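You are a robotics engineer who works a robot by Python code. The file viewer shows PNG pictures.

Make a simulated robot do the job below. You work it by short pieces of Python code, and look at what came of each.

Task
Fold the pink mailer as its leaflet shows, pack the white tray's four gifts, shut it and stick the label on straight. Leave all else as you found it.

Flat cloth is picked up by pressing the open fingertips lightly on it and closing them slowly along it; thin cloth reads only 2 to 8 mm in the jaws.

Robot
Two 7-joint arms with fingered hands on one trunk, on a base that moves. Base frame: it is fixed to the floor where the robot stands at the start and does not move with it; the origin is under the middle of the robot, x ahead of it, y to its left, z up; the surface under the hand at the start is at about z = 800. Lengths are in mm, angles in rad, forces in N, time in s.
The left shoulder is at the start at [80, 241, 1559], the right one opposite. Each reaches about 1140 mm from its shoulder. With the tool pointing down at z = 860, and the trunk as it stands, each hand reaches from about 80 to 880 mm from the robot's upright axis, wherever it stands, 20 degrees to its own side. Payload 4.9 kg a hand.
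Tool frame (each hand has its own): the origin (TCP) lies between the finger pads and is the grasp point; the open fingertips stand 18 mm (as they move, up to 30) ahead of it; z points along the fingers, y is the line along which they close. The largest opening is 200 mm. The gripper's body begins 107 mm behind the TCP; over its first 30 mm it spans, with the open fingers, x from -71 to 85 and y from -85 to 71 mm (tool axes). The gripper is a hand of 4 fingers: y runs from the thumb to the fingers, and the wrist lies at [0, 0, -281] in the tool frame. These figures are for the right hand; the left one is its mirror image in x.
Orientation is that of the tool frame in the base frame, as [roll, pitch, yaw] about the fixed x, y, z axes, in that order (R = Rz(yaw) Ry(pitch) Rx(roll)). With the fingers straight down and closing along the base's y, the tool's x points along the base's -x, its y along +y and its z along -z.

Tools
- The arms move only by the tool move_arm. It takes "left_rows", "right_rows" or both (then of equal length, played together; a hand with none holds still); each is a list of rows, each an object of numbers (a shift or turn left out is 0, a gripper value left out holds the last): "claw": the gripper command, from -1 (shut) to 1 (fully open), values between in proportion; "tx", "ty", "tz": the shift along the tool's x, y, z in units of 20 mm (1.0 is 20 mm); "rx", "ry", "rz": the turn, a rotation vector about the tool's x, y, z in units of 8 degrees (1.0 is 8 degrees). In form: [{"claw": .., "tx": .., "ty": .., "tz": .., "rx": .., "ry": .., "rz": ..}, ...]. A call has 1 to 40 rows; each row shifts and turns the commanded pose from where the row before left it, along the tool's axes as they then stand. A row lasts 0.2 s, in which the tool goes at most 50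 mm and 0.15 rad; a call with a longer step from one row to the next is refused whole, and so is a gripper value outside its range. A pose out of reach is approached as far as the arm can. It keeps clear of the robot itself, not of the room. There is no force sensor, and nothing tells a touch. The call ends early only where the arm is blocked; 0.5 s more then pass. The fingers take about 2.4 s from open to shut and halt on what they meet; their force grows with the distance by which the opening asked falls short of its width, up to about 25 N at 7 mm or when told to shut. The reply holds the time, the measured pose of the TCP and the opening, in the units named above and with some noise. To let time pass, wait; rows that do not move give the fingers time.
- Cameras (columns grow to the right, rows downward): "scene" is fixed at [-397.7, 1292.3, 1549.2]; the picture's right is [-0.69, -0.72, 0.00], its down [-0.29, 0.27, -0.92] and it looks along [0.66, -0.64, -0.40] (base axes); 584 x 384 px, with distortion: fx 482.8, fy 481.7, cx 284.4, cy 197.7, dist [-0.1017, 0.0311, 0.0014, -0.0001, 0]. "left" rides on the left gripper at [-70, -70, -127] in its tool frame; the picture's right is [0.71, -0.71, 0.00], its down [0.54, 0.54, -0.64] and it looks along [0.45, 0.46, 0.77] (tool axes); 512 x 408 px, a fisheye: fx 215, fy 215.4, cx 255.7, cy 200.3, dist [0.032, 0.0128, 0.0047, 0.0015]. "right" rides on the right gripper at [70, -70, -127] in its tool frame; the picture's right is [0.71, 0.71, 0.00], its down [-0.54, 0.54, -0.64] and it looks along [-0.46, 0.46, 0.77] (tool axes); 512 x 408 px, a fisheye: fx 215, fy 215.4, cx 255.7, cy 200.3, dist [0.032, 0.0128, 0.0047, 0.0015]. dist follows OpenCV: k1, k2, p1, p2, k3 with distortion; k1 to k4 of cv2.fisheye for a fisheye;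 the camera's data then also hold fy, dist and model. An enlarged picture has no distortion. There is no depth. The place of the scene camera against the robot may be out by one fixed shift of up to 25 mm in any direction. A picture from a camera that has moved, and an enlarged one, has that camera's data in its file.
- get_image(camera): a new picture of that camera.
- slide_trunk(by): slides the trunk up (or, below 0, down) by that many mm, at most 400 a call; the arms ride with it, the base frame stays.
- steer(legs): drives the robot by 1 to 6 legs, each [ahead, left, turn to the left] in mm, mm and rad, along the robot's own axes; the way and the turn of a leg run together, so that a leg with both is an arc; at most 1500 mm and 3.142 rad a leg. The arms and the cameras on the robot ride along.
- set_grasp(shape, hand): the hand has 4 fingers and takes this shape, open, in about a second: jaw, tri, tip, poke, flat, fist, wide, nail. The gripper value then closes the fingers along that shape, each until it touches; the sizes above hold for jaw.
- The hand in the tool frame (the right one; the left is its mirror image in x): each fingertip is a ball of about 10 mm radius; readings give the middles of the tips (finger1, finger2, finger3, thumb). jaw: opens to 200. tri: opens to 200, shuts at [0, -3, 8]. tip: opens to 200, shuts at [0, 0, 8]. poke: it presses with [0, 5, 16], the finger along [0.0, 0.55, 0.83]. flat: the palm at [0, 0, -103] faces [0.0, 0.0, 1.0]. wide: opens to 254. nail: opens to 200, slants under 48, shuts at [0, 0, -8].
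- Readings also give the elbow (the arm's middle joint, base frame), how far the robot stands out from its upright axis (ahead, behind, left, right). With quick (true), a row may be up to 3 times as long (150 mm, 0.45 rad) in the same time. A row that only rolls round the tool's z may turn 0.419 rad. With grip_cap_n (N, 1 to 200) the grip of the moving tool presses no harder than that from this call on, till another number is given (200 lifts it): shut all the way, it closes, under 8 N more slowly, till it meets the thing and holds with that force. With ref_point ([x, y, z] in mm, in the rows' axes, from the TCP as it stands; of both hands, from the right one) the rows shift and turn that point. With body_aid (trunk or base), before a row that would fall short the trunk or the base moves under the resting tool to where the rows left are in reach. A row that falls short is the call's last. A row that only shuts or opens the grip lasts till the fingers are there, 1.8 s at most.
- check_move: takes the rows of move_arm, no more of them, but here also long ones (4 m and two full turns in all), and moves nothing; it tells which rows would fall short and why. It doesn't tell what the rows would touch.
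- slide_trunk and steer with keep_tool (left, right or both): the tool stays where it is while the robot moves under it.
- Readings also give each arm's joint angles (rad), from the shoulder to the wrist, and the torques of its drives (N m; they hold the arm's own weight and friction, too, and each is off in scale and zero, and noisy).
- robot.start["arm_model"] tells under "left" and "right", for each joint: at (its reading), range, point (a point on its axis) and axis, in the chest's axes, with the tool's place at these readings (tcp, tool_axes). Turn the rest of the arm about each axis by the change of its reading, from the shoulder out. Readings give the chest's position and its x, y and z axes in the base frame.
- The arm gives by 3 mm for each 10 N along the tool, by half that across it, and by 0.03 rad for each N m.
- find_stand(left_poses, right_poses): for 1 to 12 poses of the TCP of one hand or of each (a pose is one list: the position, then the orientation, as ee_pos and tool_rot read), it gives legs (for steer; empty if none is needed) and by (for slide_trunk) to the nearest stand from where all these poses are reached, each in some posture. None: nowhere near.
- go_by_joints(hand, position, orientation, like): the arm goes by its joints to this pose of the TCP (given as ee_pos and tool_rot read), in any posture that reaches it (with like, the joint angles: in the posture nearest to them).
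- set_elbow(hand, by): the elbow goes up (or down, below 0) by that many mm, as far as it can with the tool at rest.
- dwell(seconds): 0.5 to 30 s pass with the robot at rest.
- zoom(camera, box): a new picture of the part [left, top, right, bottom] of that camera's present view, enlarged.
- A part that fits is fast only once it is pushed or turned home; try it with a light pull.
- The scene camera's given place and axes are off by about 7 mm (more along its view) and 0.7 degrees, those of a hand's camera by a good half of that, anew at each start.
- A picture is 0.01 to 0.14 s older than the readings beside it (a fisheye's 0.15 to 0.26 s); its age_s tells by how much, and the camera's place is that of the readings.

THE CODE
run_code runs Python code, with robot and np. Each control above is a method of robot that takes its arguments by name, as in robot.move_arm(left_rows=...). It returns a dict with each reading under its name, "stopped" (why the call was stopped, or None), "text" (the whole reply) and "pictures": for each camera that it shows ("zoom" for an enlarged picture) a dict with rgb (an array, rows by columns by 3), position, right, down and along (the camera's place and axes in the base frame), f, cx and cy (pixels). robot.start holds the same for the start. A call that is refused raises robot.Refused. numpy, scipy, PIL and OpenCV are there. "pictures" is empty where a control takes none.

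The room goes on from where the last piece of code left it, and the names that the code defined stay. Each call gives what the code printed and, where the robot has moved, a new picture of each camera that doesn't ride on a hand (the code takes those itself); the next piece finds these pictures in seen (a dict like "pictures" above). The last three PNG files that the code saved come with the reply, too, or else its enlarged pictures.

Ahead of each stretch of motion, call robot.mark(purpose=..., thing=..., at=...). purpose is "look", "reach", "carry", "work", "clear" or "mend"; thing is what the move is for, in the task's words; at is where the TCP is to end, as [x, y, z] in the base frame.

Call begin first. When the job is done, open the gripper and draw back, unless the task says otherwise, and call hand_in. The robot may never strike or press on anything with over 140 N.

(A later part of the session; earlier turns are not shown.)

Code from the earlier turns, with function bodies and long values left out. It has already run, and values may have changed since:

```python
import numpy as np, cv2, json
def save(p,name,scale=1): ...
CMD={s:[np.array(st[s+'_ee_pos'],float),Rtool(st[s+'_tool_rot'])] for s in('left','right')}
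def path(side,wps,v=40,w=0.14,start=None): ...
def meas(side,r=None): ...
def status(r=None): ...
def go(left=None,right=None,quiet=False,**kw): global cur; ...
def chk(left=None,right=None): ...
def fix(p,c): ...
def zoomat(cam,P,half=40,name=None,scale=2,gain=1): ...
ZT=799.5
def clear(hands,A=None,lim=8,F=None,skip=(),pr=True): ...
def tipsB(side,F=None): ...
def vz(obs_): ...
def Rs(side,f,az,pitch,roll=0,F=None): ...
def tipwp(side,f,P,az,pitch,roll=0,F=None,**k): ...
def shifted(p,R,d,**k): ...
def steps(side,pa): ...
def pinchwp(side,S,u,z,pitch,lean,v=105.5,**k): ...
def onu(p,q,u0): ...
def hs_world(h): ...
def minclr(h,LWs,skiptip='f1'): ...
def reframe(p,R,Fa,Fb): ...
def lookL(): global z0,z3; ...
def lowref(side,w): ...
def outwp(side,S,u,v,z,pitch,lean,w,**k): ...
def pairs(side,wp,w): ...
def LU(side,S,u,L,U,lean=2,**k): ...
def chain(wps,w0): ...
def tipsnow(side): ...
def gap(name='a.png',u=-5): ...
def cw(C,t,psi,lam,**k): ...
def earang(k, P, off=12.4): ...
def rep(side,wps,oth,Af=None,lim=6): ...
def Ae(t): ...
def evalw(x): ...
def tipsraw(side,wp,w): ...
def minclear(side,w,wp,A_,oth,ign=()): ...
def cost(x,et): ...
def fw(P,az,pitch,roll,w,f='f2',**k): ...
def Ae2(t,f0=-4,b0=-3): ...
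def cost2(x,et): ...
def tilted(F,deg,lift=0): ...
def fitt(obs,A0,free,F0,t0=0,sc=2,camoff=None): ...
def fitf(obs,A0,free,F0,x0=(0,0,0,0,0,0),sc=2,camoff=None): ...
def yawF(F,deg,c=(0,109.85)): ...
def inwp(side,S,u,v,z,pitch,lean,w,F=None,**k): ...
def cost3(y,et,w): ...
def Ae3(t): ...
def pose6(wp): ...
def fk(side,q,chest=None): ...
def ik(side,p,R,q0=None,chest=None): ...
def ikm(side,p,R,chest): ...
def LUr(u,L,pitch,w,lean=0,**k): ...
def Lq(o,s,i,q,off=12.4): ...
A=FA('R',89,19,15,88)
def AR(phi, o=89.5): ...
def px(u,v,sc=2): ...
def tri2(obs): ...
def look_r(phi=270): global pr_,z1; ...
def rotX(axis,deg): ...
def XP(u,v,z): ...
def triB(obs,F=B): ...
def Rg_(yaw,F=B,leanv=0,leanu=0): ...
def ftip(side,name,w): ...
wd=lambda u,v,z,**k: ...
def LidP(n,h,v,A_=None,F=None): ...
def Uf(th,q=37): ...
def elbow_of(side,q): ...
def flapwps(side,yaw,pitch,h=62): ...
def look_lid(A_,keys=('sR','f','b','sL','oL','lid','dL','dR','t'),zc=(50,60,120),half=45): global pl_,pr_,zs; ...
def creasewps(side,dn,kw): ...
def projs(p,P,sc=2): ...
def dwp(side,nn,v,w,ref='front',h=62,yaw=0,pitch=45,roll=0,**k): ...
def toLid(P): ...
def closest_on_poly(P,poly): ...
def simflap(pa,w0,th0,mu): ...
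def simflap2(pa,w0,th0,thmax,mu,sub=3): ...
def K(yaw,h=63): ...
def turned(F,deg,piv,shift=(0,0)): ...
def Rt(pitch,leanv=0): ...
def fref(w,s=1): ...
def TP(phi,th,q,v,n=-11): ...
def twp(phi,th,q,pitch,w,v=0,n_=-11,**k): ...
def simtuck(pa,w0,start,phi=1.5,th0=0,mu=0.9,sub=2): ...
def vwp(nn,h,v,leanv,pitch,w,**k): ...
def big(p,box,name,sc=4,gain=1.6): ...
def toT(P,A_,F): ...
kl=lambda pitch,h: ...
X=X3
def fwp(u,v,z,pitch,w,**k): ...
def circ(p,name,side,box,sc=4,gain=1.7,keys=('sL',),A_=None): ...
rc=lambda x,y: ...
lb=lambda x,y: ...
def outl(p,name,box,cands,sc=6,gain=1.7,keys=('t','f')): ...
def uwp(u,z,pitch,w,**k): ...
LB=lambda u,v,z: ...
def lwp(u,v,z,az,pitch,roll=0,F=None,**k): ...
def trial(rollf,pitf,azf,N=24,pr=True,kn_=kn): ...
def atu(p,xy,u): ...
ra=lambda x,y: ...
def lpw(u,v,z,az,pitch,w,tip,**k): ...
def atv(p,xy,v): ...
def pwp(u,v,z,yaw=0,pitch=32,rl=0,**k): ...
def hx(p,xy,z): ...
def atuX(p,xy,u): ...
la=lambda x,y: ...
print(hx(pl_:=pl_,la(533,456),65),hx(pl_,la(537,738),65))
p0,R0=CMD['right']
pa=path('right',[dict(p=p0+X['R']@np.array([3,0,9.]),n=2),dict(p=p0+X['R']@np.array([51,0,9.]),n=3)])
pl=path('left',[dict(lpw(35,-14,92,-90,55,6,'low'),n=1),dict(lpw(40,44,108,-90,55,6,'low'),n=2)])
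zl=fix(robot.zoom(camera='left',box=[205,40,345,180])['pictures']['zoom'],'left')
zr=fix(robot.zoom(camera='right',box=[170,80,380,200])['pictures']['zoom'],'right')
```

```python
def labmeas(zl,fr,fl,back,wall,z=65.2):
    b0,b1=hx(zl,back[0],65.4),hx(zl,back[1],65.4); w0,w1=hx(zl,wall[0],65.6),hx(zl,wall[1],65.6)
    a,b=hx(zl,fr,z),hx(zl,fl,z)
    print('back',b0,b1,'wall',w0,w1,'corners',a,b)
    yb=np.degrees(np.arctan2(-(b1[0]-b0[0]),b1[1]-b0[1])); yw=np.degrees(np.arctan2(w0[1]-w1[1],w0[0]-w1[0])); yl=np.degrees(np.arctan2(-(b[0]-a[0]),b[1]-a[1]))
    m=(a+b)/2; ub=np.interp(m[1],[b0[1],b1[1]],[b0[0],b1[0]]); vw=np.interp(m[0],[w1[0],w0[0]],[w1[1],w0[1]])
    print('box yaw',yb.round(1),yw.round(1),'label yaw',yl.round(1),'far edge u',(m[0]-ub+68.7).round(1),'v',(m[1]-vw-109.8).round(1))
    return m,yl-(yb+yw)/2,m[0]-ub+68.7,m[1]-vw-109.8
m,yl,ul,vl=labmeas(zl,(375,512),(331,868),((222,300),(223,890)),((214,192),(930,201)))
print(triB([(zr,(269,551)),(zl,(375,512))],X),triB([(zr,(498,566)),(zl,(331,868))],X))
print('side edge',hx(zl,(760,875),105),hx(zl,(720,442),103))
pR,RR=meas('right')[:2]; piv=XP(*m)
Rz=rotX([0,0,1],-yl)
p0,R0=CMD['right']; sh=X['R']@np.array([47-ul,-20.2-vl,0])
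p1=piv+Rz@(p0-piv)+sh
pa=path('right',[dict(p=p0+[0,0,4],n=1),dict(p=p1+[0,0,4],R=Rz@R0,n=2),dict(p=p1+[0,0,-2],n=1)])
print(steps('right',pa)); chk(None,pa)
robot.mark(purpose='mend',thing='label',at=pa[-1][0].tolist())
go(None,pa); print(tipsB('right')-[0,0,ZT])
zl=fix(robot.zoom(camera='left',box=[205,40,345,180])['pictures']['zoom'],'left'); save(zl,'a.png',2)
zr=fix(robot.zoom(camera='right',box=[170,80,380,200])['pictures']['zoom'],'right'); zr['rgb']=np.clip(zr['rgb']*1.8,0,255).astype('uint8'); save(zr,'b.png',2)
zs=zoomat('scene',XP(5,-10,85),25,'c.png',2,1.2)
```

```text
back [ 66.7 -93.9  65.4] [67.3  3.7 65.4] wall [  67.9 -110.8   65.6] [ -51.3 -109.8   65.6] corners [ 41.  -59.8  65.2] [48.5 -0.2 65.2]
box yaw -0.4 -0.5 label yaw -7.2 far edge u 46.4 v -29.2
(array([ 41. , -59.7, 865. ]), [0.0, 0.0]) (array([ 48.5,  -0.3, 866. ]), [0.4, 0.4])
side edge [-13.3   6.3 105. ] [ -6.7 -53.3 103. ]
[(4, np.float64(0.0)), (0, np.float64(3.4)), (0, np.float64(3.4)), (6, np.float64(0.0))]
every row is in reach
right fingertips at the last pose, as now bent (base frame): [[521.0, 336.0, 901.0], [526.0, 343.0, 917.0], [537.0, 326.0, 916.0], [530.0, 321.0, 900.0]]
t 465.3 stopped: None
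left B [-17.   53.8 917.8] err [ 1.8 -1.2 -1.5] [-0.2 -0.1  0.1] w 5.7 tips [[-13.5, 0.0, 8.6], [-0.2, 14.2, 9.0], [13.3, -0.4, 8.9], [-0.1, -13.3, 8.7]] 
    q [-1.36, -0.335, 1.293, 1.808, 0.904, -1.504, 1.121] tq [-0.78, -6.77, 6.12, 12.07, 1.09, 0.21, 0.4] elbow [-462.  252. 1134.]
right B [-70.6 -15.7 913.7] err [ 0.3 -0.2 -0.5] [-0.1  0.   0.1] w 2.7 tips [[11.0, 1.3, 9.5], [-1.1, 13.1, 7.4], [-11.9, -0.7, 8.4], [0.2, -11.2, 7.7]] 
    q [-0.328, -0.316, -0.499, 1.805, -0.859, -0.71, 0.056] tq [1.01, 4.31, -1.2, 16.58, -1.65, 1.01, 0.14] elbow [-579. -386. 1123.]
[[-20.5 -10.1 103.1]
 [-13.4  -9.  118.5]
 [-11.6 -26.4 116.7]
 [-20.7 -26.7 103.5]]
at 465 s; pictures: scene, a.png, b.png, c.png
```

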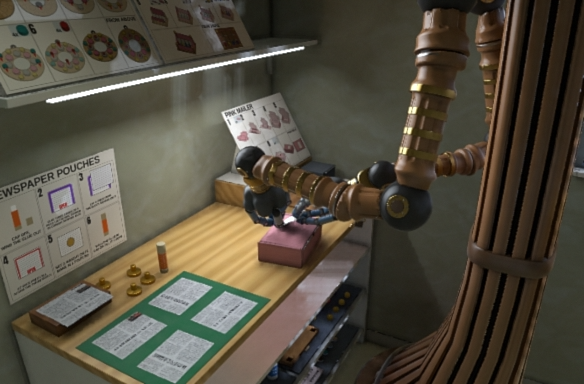

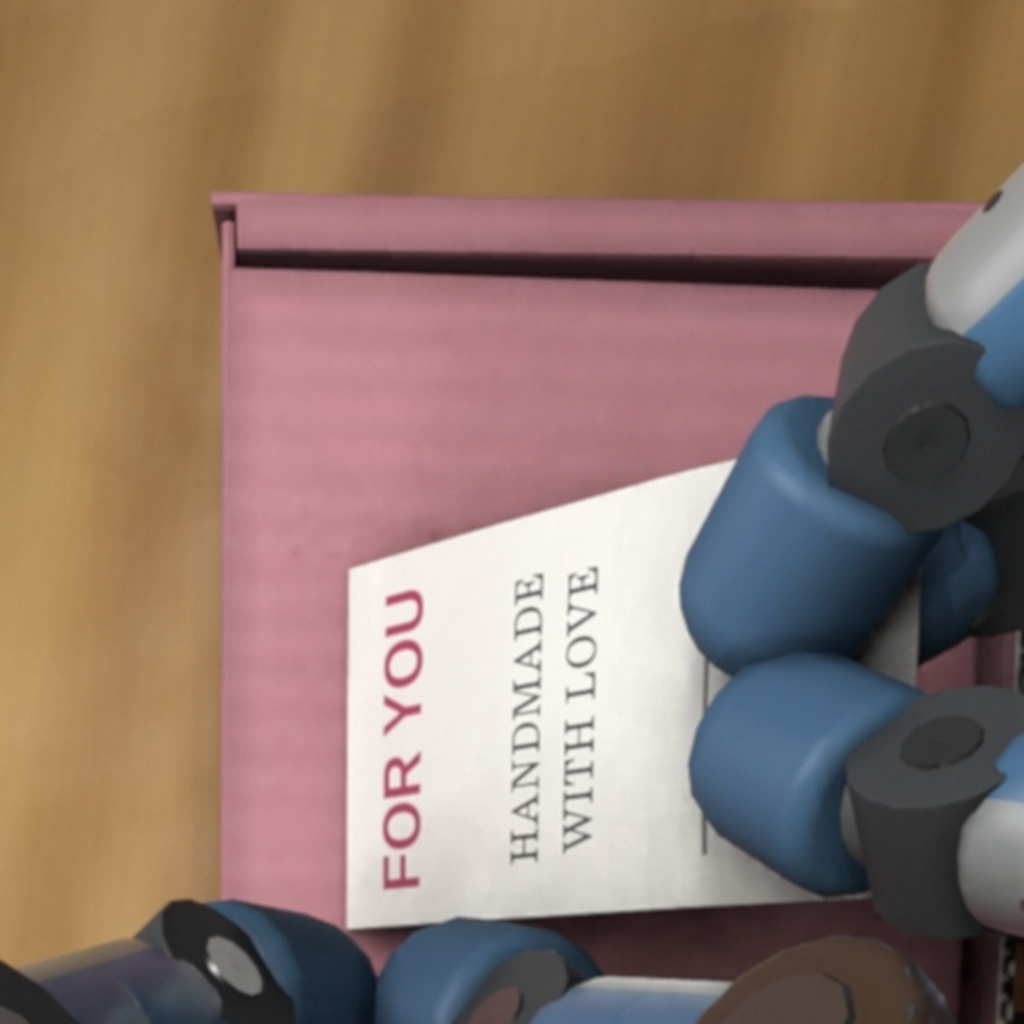

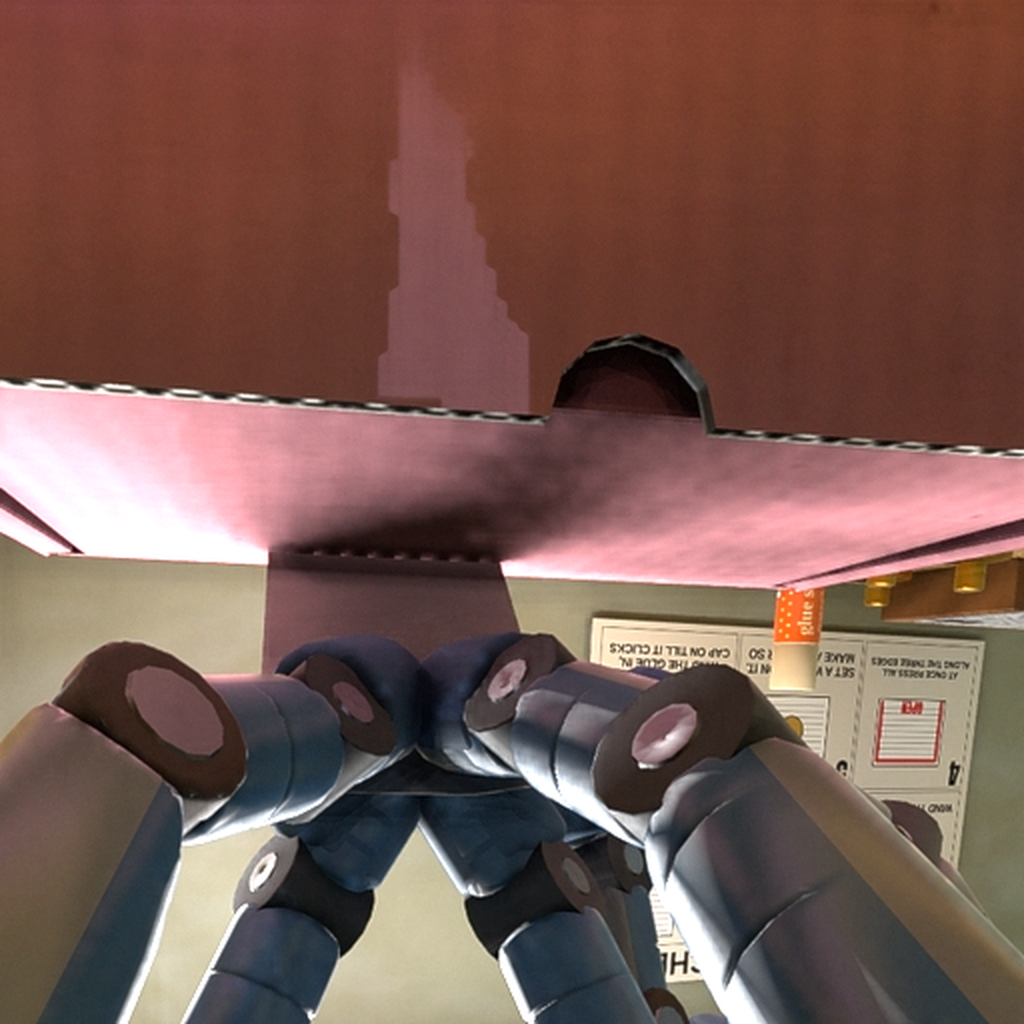

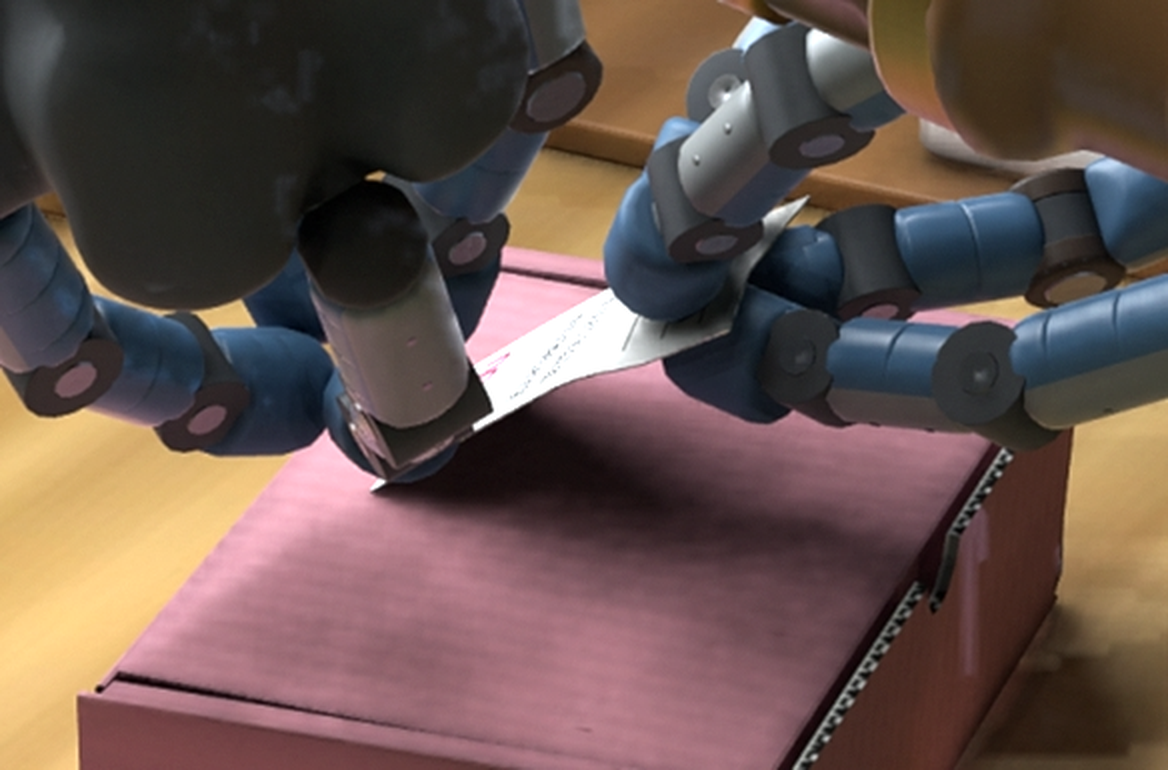

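```python
m,yl,ul,vl=labmeas(zl,(349,569),(347,929),((221,300),(221,890)),((213,193),(950,203)))
p0,R0=CMD['right']
p1=p0+X['R']@np.array([-5.4,-20.2-vl,-12.5])
pa=path('right',[dict(p=p1,n=3)])
pl=path('left',[dict(n=1),dict(lpw(44,0,100,-90,55,6,'low'),n=2),dict(lpw(43.5,-20,88,-90,55,6,'low'),n=1),dict(lpw(43.5,-21,72.5,-90,55,6,'low'),n=4)])
for w in (4,36): print(clear([('left','jaw',6,pl[-1][0]+[0,0,4.5],pl[-1][1]),('right','jaw',w,p1+[0,0,-1],R0)],A,lim=5,pr=False))
robot.mark(purpose='work',thing='label, far end pressed on',at=pl[-1][0].tolist())
go(pl,pa); print(tipsB('left')-[0,0,ZT]); print(tipsB('right')-[0,0,ZT])
zl=fix(robot.zoom(camera='left',box=[190,80,370,260])['pictures']['zoom'],'left'); save(zl,'a.png',2)
zs=zoomat('scene',XP(5,-10,75),25,'c.png',2,1.2)
```

```text
back [ 66.9 -93.7  65.4] [67.7  3.8 65.4] wall [  68.1 -110.4   65.6] [ -54.6 -109.4   65.6] corners [ 45.4 -50.3  65.2] [45.7 10.5 65.2]
box yaw -0.5 -0.5 label yaw -0.3 far edge u 46.7 v -19.5
[(1.7, 'l:f2.tip', 'lid'), (18.1, 'th.mid', 'f3.dist')]
[(1.7, 'l:f2.tip', 'lid'), (4.3, 'r:f1.tip', 'lid'), (7.9, 'th.mid', 'f3.tip')]
t 467.4 stopped: None
left B [ -2.9  -7.5 886.3] err [0.5 0.8 2.5] [-0.1 -0.1  0. ] w 5.9 tips [[-14.2, 0.9, 8.4], [-1.4, 12.3, 8.1], [10.9, -1.0, 7.3], [-0.1, -13.3, 8.7]] 
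    q [-1.454, -0.248, 1.307, 1.724, 0.813, -1.433, 1.133] tq [-2.39, -4.45, 2.92, 8.25, 0.01, -0.03, 0.38] elbow [-442.  211. 1121.]
right B [-76.2 -17.5 900.4] err [-0.1 -0.3 -1.3] [-0.1  0.  -0. ] w 2.0 tips [[11.0, 1.3, 9.5], [-1.1, 13.1, 7.4], [-11.9, -0.7, 8.4], [0.2, -11.6, 8.9]] 
    q [-0.323, -0.323, -0.501, 1.775, -0.892, -0.684, 0.094] tq [-0.18, 4.51, -1.97, 17.17, -1.51, 1.03, 0.13] elbow [-584. -386. 1126.]
[[ 54.8 -35.8  85.4]
 [ 53.8 -21.7  75.8]
 [ 35.7 -21.8  76.8]
 [ 34.8 -36.1  85.1]]
[[-26.4 -10.8  89.8]
 [-19.3  -9.8 105.2]
 [-17.5 -27.1 103.4]
 [-25.7 -27.6  89.3]]
at 467 s; pictures: scene, a.png, c.png
```

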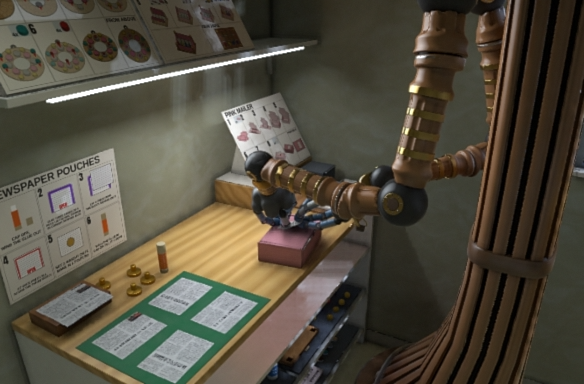

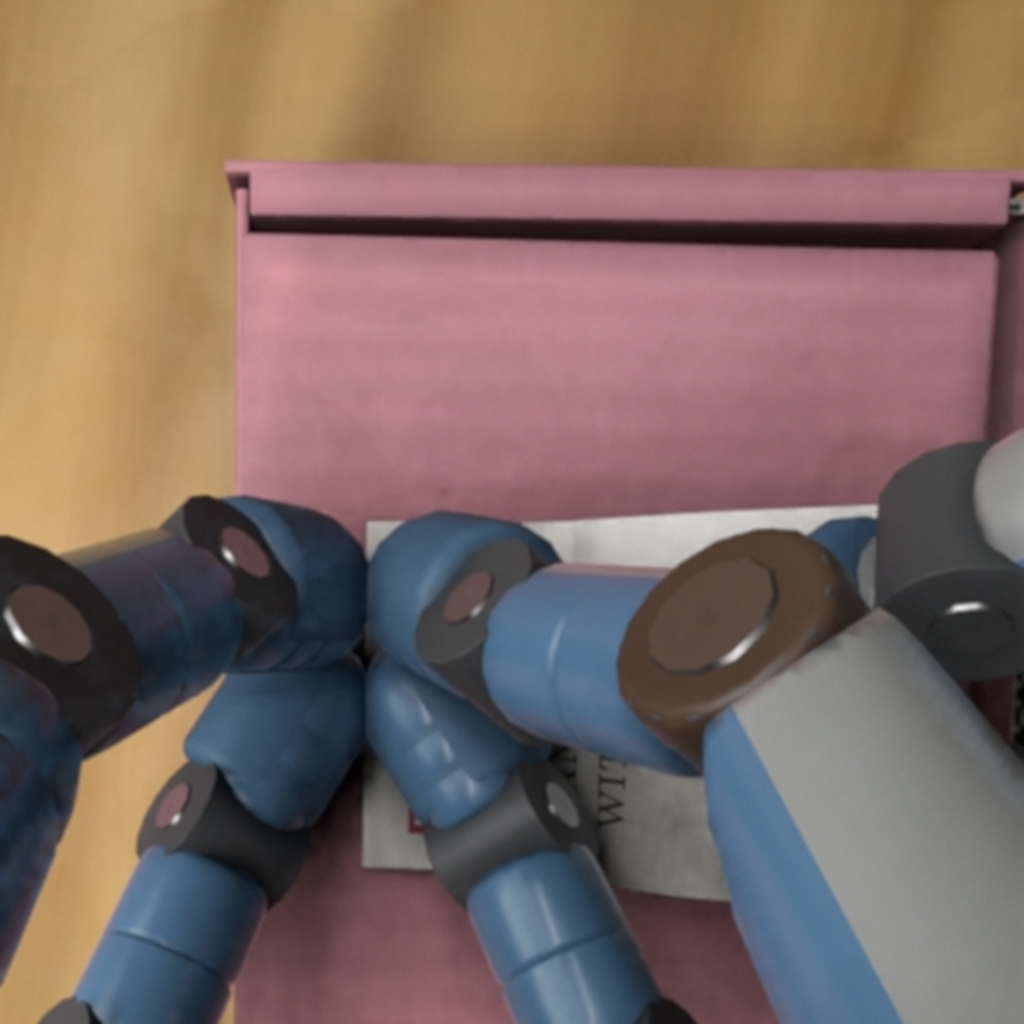

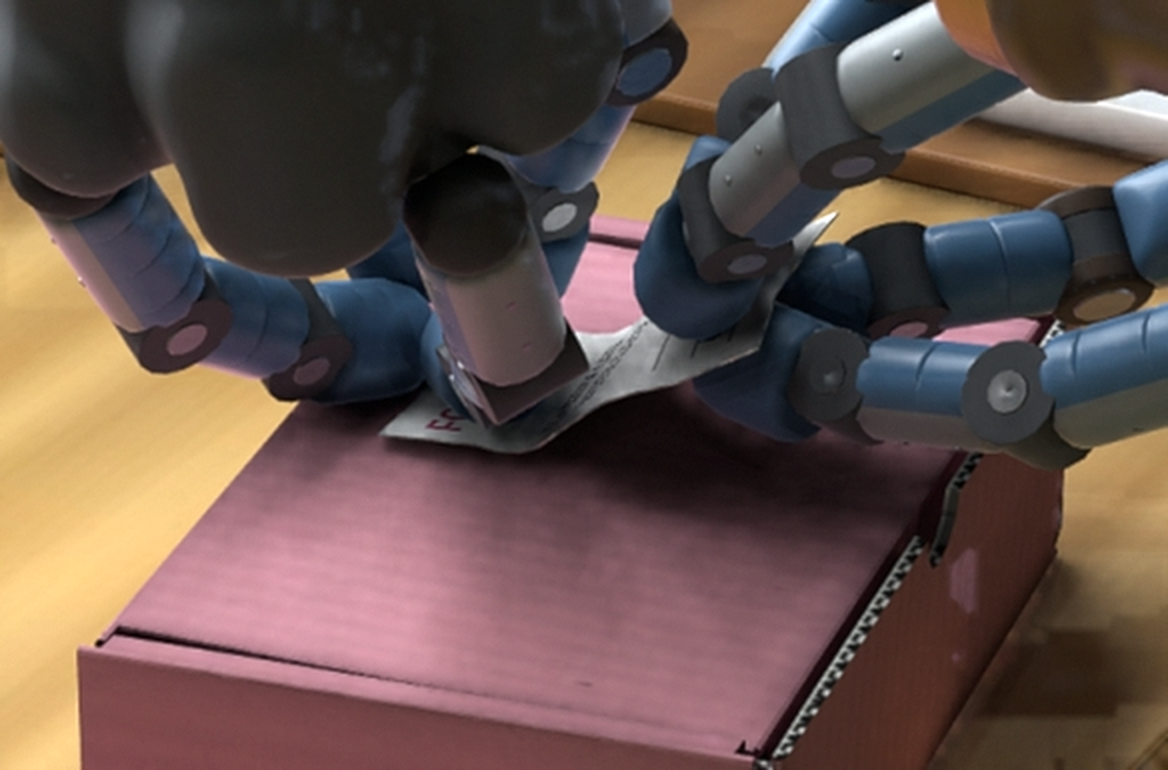

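```python
m,yl,ul,vl=labmeas(zl,(367,521),(362,866),((236,260),(234,1000)),((226,161),(1000,172)),z=66)
robot.mark(purpose='clear',thing='label',at=CMD['right'][0].tolist())
if abs(yl)<2 and abs(ul-46.5)<3.5 and abs(vl+20.2)<2.5:
    go(None,path('right',[dict(g=34,n=1),dict(n=1)])); print(tipsB('right')-[0,0,ZT])
zr=fix(robot.zoom(camera='right',box=[170,90,380,210])['pictures']['zoom'],'right'); zr['rgb']=np.clip(zr['rgb']*1.8,0,255).astype('uint8'); save(zr,'b.png',2)
zs=zoomat('scene',XP(5,-10,75),25,'c.png',2,1.2)
```

```text
back [ 67.1 -94.6  65.4] [68.2 33.6 65.4] wall [  68.6 -110.6   65.6] [ -61.1 -109.4   65.6] corners [ 44.8 -51.1  66. ] [45.4  9.1 66. ]
box yaw -0.5 -0.5 label yaw -0.6 far edge u 46.1 v -20.4
t 469.1 stopped: None
left B [ -2.6  -9.2 887.6] err [ 0.8 -1.   3.8] [-0.2 -0.1  0.1] w 6.0 tips [[-14.2, 0.9, 8.4], [0.5, 11.7, 7.7], [12.4, 0.1, 8.3], [-0.1, -13.3, 8.7]] 
    q [-1.454, -0.248, 1.307, 1.724, 0.813, -1.435, 1.133] tq [-1.92, -5.23, 4.28, 7.77, -0.57, -0.26, 0.33] elbow [-442.  211. 1121.]
right B [-76.3 -17.7 900.6] err [-0.2 -0.5 -1.1] [ 0.1 -0.1  0.2] w 36.0 tips [[19.4, -0.2, 5.0], [0.0, 20.1, 6.2], [-19.6, 0.3, 6.2], [-0.1, -27.1, 7.5]] 
    q [-0.323, -0.325, -0.499, 1.777, -0.89, -0.682, 0.093] tq [-0.08, 3.97, -1.41, 16.32, -1.44, 0.85, 0.12] elbow [-584. -386. 1126.]
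[[-34.5  -7.1  86.4]
 [-18.9  -4.  109.5]
 [-15.6 -31.6 110.1]
 [-31.2 -39.9  81.4]]
at 469 s; pictures: scene, b.png, c.png
```

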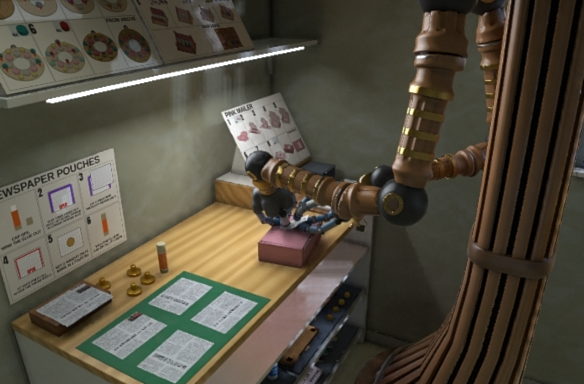

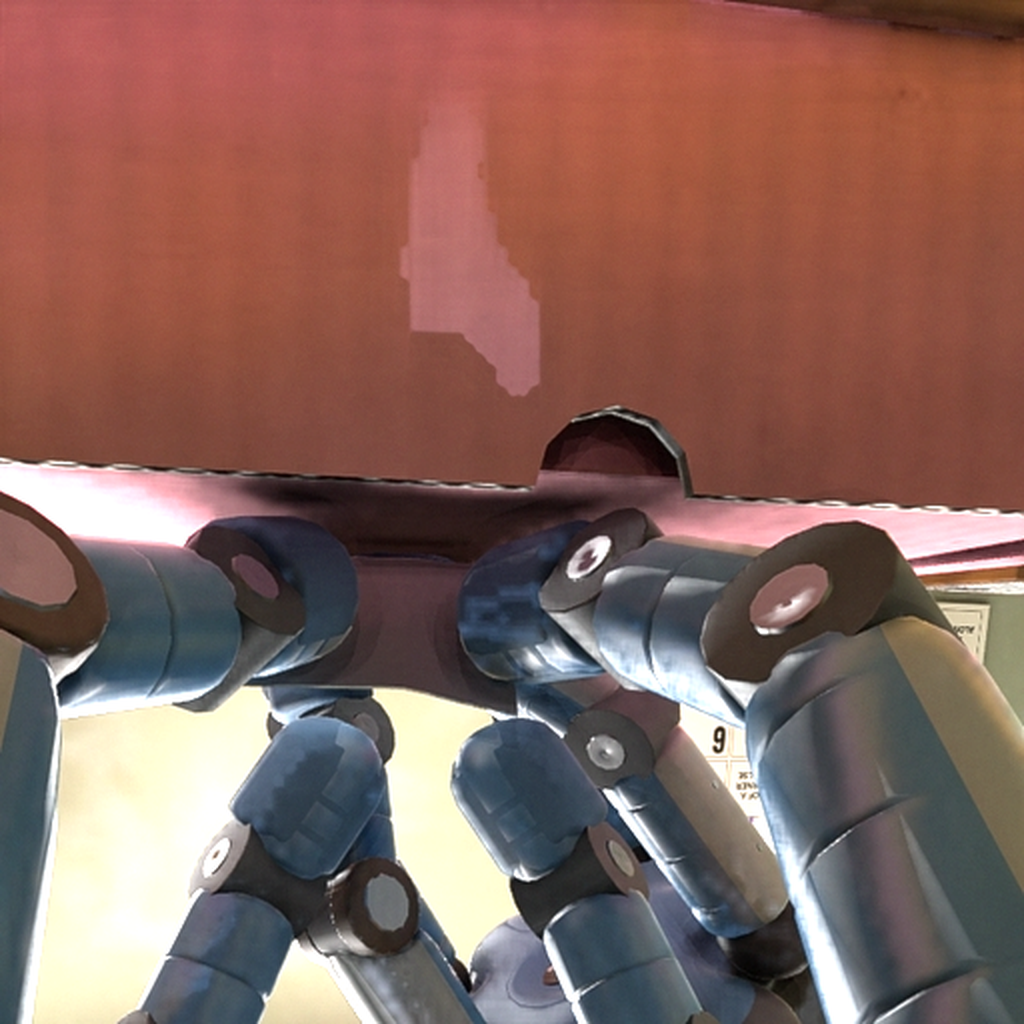

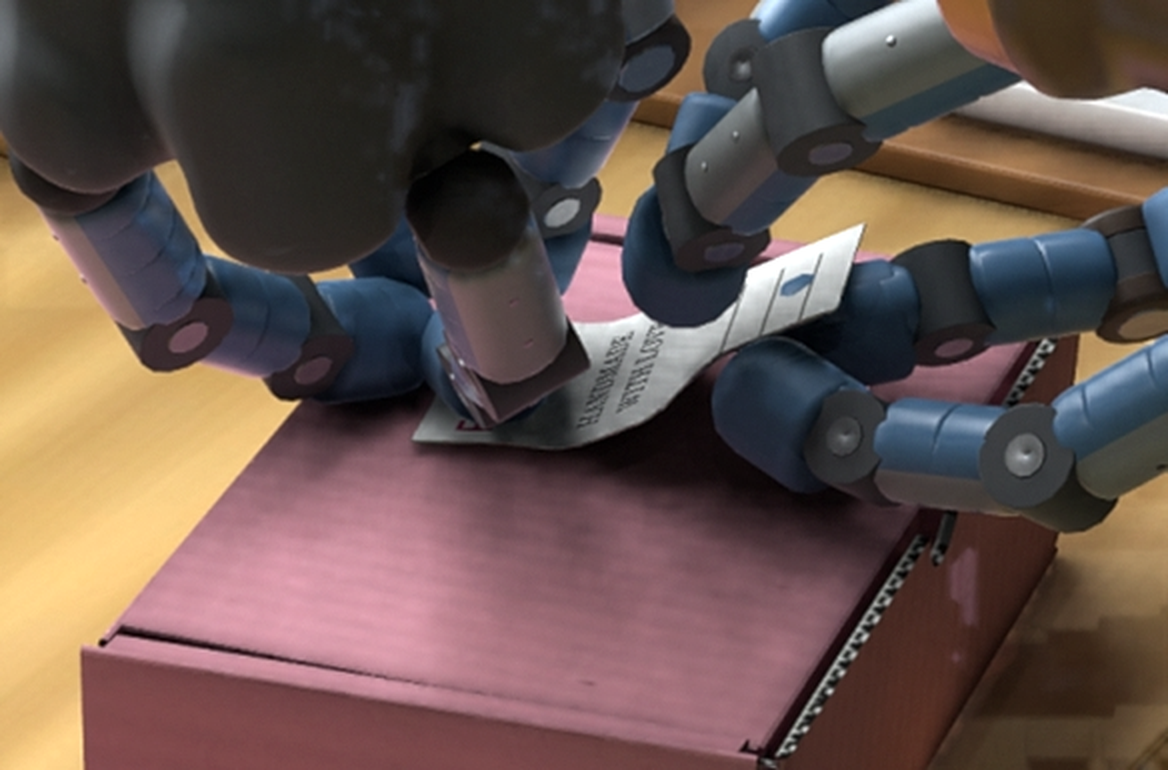

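```python
zl=fix(robot.zoom(camera='left',box=[190,80,370,260])['pictures']['zoom'],'left'); save(zl,'a.png',2)
zr=fix(robot.zoom(camera='right',box=[205,135,305,205])['pictures']['zoom'],'right'); zr['rgb']=np.clip(zr['rgb']*2.2,0,255).astype('uint8'); save(zr,'b.png',2)
zs=zoomat('scene',XP(-10,-15,80),13,'c.png',2,1.4)
```

```text
at 469 s; pictures: a.png, b.png, c.png
```

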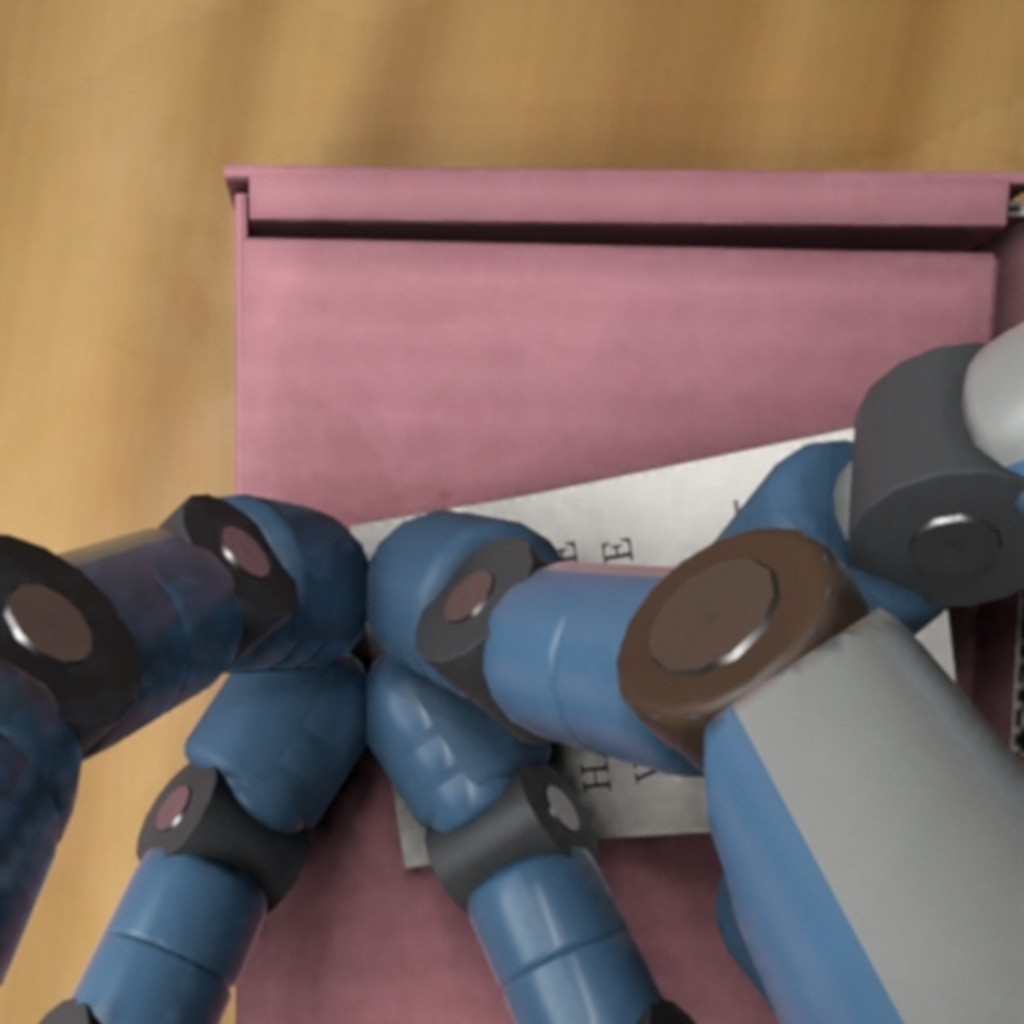

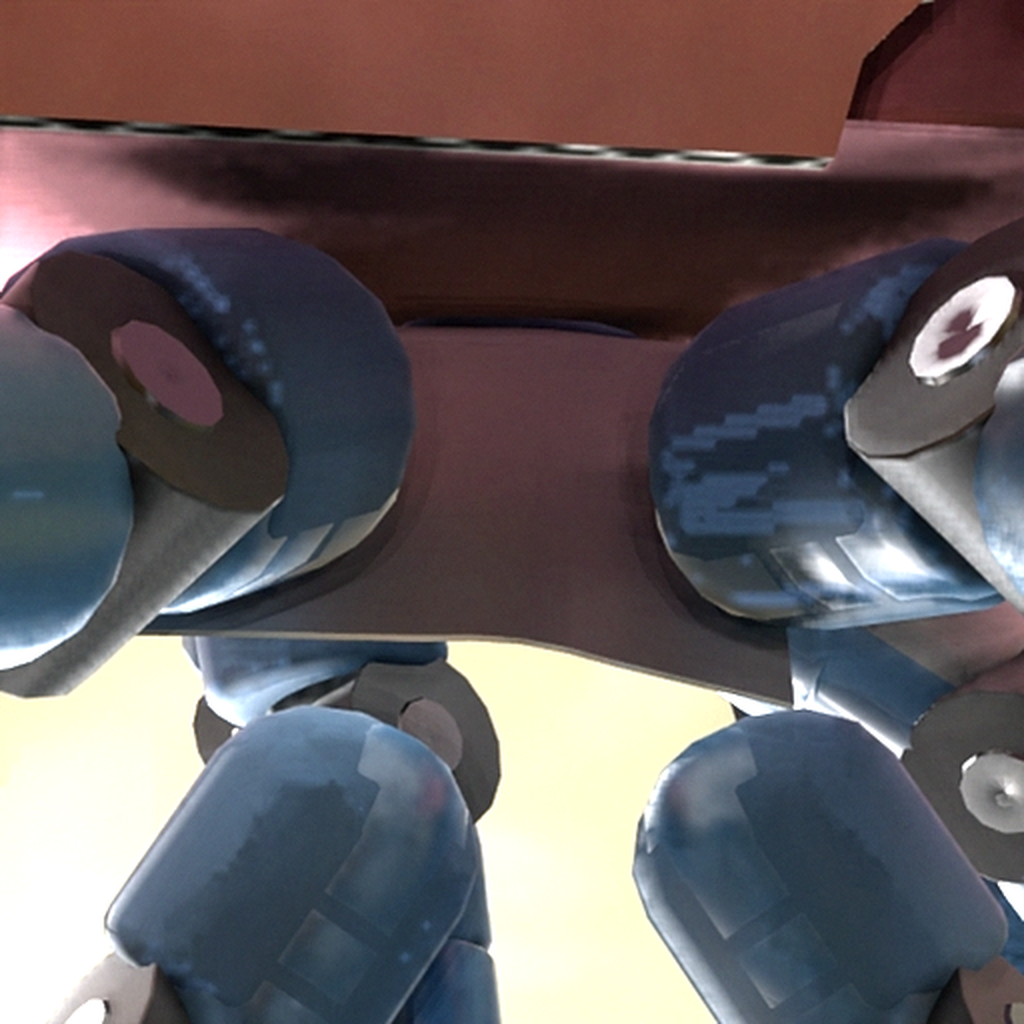

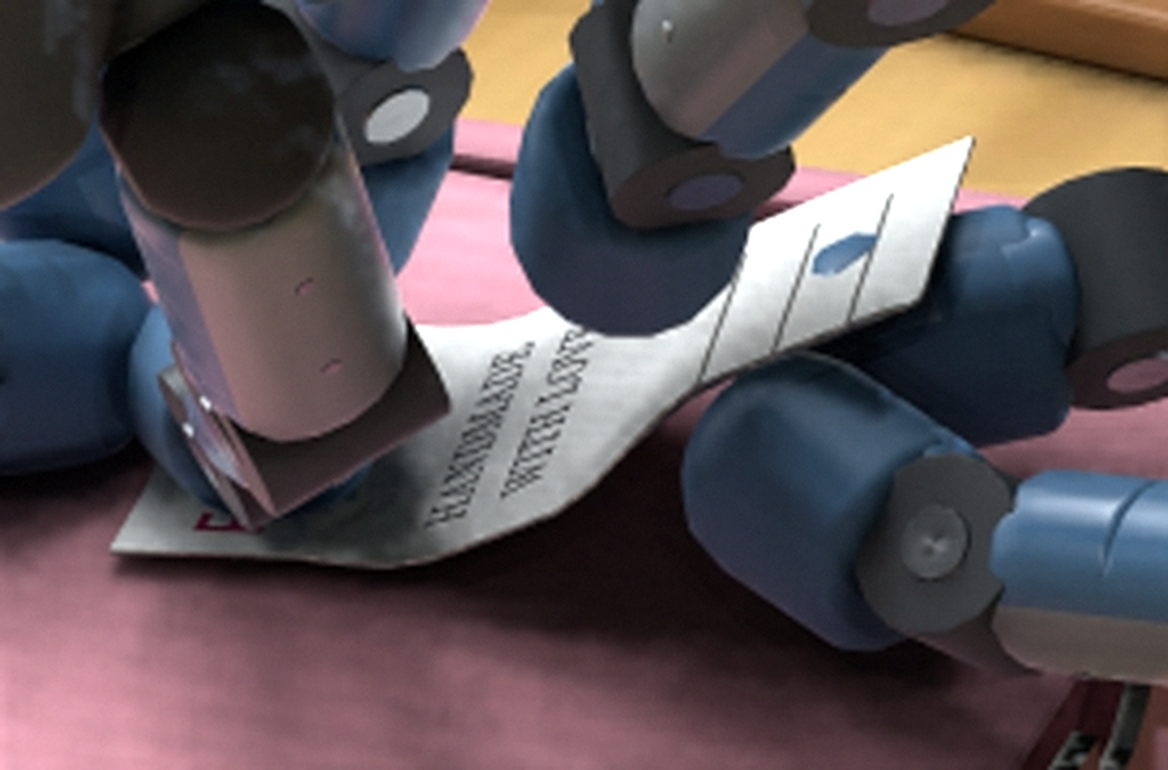

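```python
p0,R0=CMD['right']; p1=p0+X['R']@np.array([2,12.3,1.0])
print(clear([('left','jaw',6,*meas('left')[:2]),('right','jaw',36,p1+[0,0,-1],R0)],A,lim=5,pr=False))
pa=path('right',[dict(p=p1,n=3),dict(n=2)])
robot.mark(purpose='mend',thing='label',at=pa[-1][0].tolist())
go(None,pa); print(tipsB('right')-[0,0,ZT]); print(tipsB('left')-[0,0,ZT])
zl=fix(robot.zoom(camera='left',box=[190,80,370,260])['pictures']['zoom'],'left'); save(zl,'a.png',2)
zr=fix(robot.zoom(camera='right',box=[195,135,305,205])['pictures']['zoom'],'right'); zr['rgb']=np.clip(zr['rgb']*2.2,0,255).astype('uint8'); save(zr,'b.png',2)
zs=zoomat('scene',XP(-10,-15,80),13,'c.png',2,1.4)
```

```text
[(0.9, 'l:f3.tip', 'lid'), (4.6, 'th.prox', 'f3.dist')]
t 470.3 stopped: None
left B [ -2.6  -9.3 887.9] err [ 0.8 -1.1  4.1] [-0.2 -0.2  0.1] w 5.9 tips [[-14.2, 0.9, 8.4], [0.5, 11.7, 7.7], [12.4, 0.1, 8.3], [-0.1, -13.3, 8.7]] 
    q [-1.456, -0.246, 1.309, 1.724, 0.813, -1.435, 1.133] tq [-1.46, -5.67, 3.97, 7.43, -0.73, -0.23, 0.4] elbow [-442.  211. 1121.]
right B [-77.3  -5.8 902. ] err [-0.9 -1.  -0.7] [-0.1 -0.1  0.1] w 33.2 tips [[26.1, -0.2, 8.5], [0.0, 25.7, 7.8], [-26.2, -0.3, 8.5], [-0.1, -26.4, 8.5]] 
    q [-0.321, -0.302, -0.532, 1.759, -0.908, -0.71, 0.119] tq [0.34, 5.48, -1.25, 16.44, -1.48, 1.02, 0.11] elbow [-574. -380. 1122.]
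[[-33.4   9.4  81.7]
 [-14.7  12.4 113.3]
 [ -9.7 -24.2 114.1]
 [-29.  -27.4  82.7]]
[[ 54.8 -37.7  87. ]
 [ 52.  -22.6  77.2]
 [ 35.4 -22.8  76.5]
 [ 34.8 -37.9  86.7]]
at 470 s; pictures: scene, a.png, b.png, c.png
```

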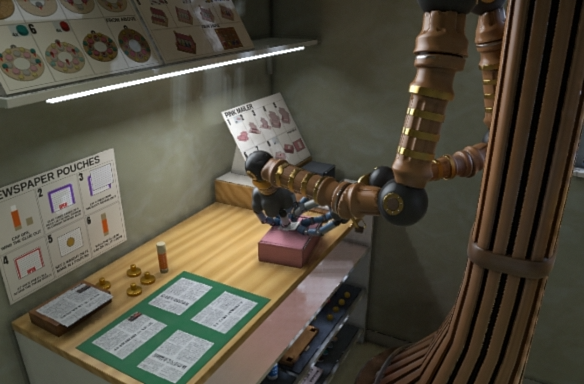

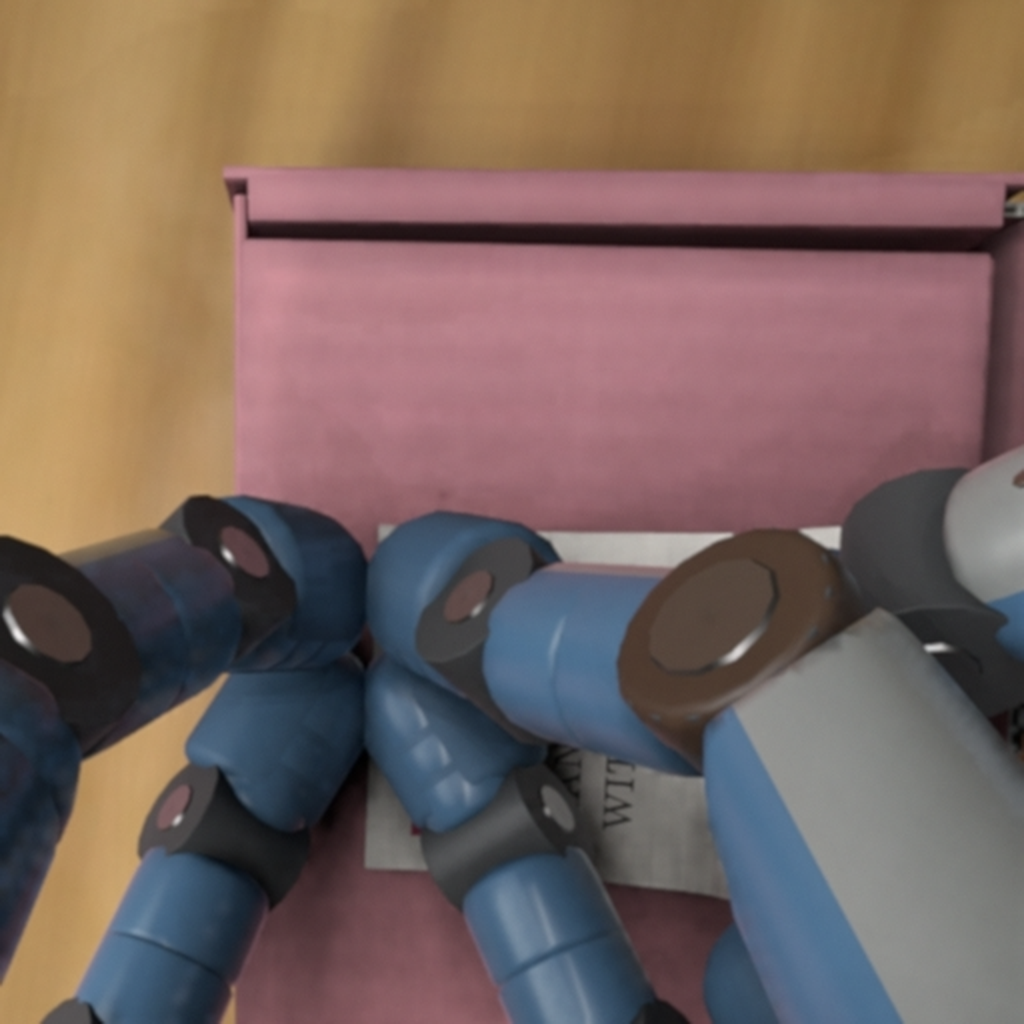

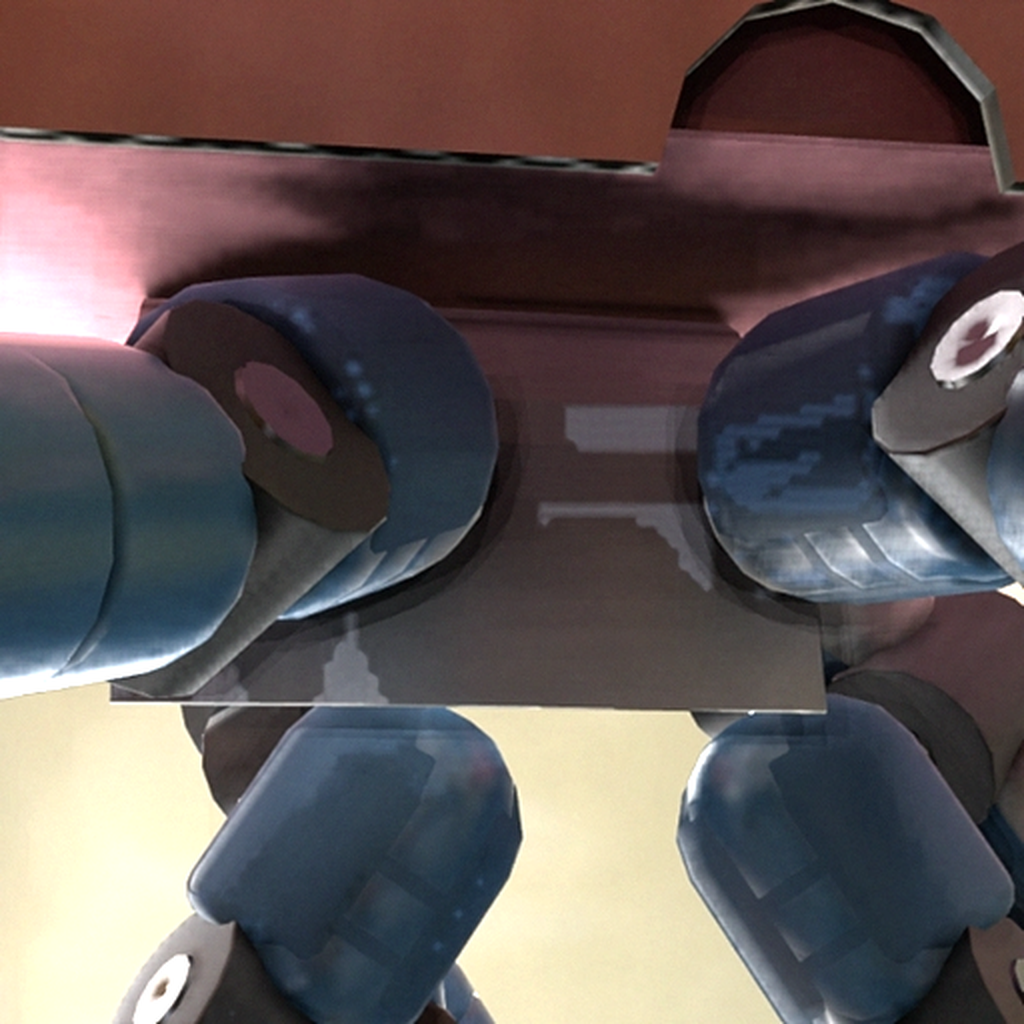

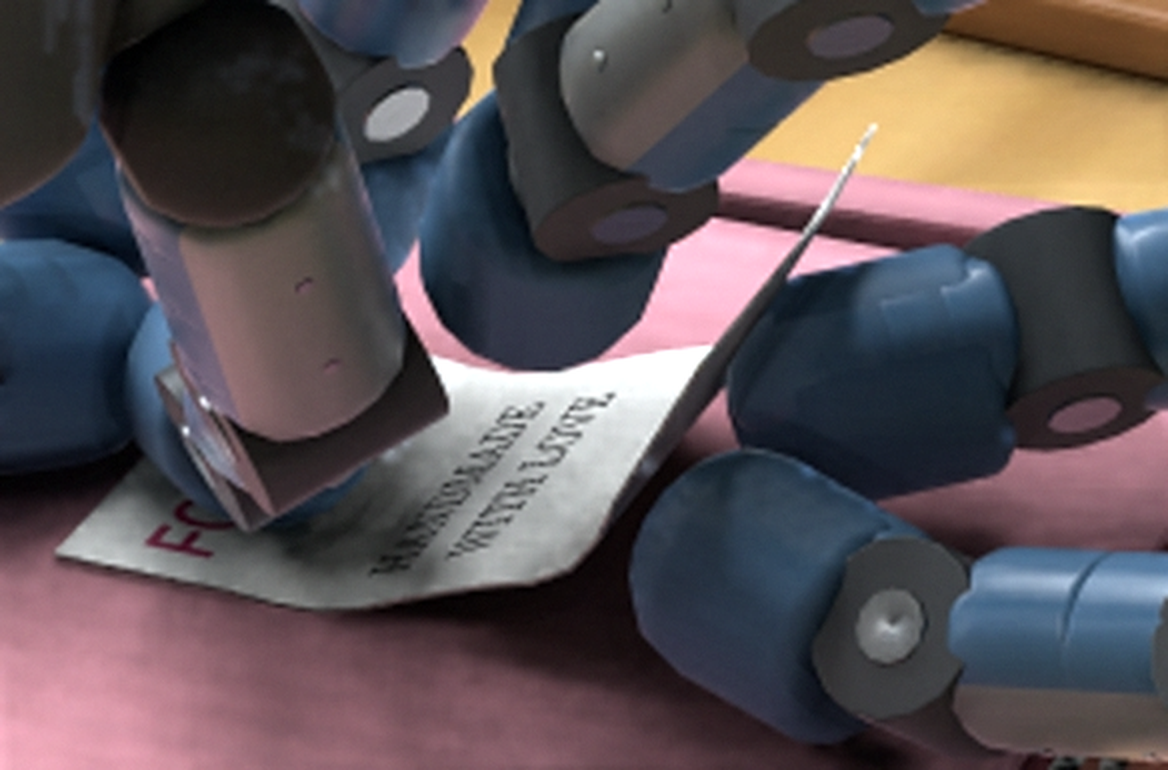

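```python
m,yl,ul,vl=labmeas(zl,(378,525),(365,867),((235,260),(233,1000)),((225,168),(1000,174)),z=66)
p0,R0=CMD['right']; p1=p0+X['R']@np.array([-12,-1.5,0])
pa=path('right',[dict(p=p1,n=3)])
robot.mark(purpose='clear',thing='label',at=pa[-1][0].tolist())
go(None,pa); print(tipsB('right')-[0,0,ZT]); print(tipsB('left')-[0,0,ZT])
zl=fix(robot.zoom(camera='left',box=[190,80,370,260])['pictures']['zoom'],'left'); save(zl,'a.png',2)
zr=fix(robot.zoom(camera='right',box=[195,135,305,205])['pictures']['zoom'],'right'); zr['rgb']=np.clip(zr['rgb']*2.2,0,255).astype('uint8'); save(zr,'b.png',2)
zs=zoomat('scene',XP(-10,-15,80),13,'c.png',2,1.4)
```

```text
back [ 66.7 -96.6  65.4] [68.2 32.3 65.4] wall [  68.2 -111.5   65.6] [ -62.2 -110.6   65.6] corners [ 42.4 -52.1  66. ] [44.5  7.9 66. ]
box yaw -0.7 -0.4 label yaw -2.0 far edge u 44.6 v -20.6
t 471.5 stopped: None
left B [ -1.4  -8.5 887.1] err [ 2.  -0.3  3.3] [-0.2 -0.   0.2] w 5.9 tips [[-14.2, 0.9, 8.4], [-0.3, 12.7, 8.1], [13.0, 0.0, 7.5], [-0.1, -13.3, 8.7]] 
    q [-1.456, -0.246, 1.309, 1.726, 0.813, -1.436, 1.134] tq [-1.47, -6.14, 4.01, 7.3, -1.01, -0.34, 0.4] elbow [-442.  211. 1121.]
right B [-86.   -9.6 902.5] err [ 1.9 -1.1 -0.2] [ 0.2 -0.1  0.3] w 33.4 tips [[26.7, -0.5, 7.9], [-0.5, 27.2, 8.2], [-28.1, -0.6, 7.9], [1.5, -28.0, 8.5]] 
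    q [-0.325, -0.326, -0.527, 1.777, -0.92, -0.702, 0.122] tq [-0.23, 3.22, -2.22, 15.9, -1.47, 0.72, 0.14] elbow [-586. -383. 1122.]
[[-43.5   7.4  82.1]
 [-23.1  11.1 114.9]
 [-18.6 -27.8 115.8]
 [-39.3 -29.6  81.2]]
[[ 56.1 -37.1  86.2]
 [ 54.6 -22.1  75.9]
 [ 36.2 -21.4  76.2]
 [ 36.1 -37.4  86. ]]
at 471 s; pictures: scene, a.png, b.png, c.png
```

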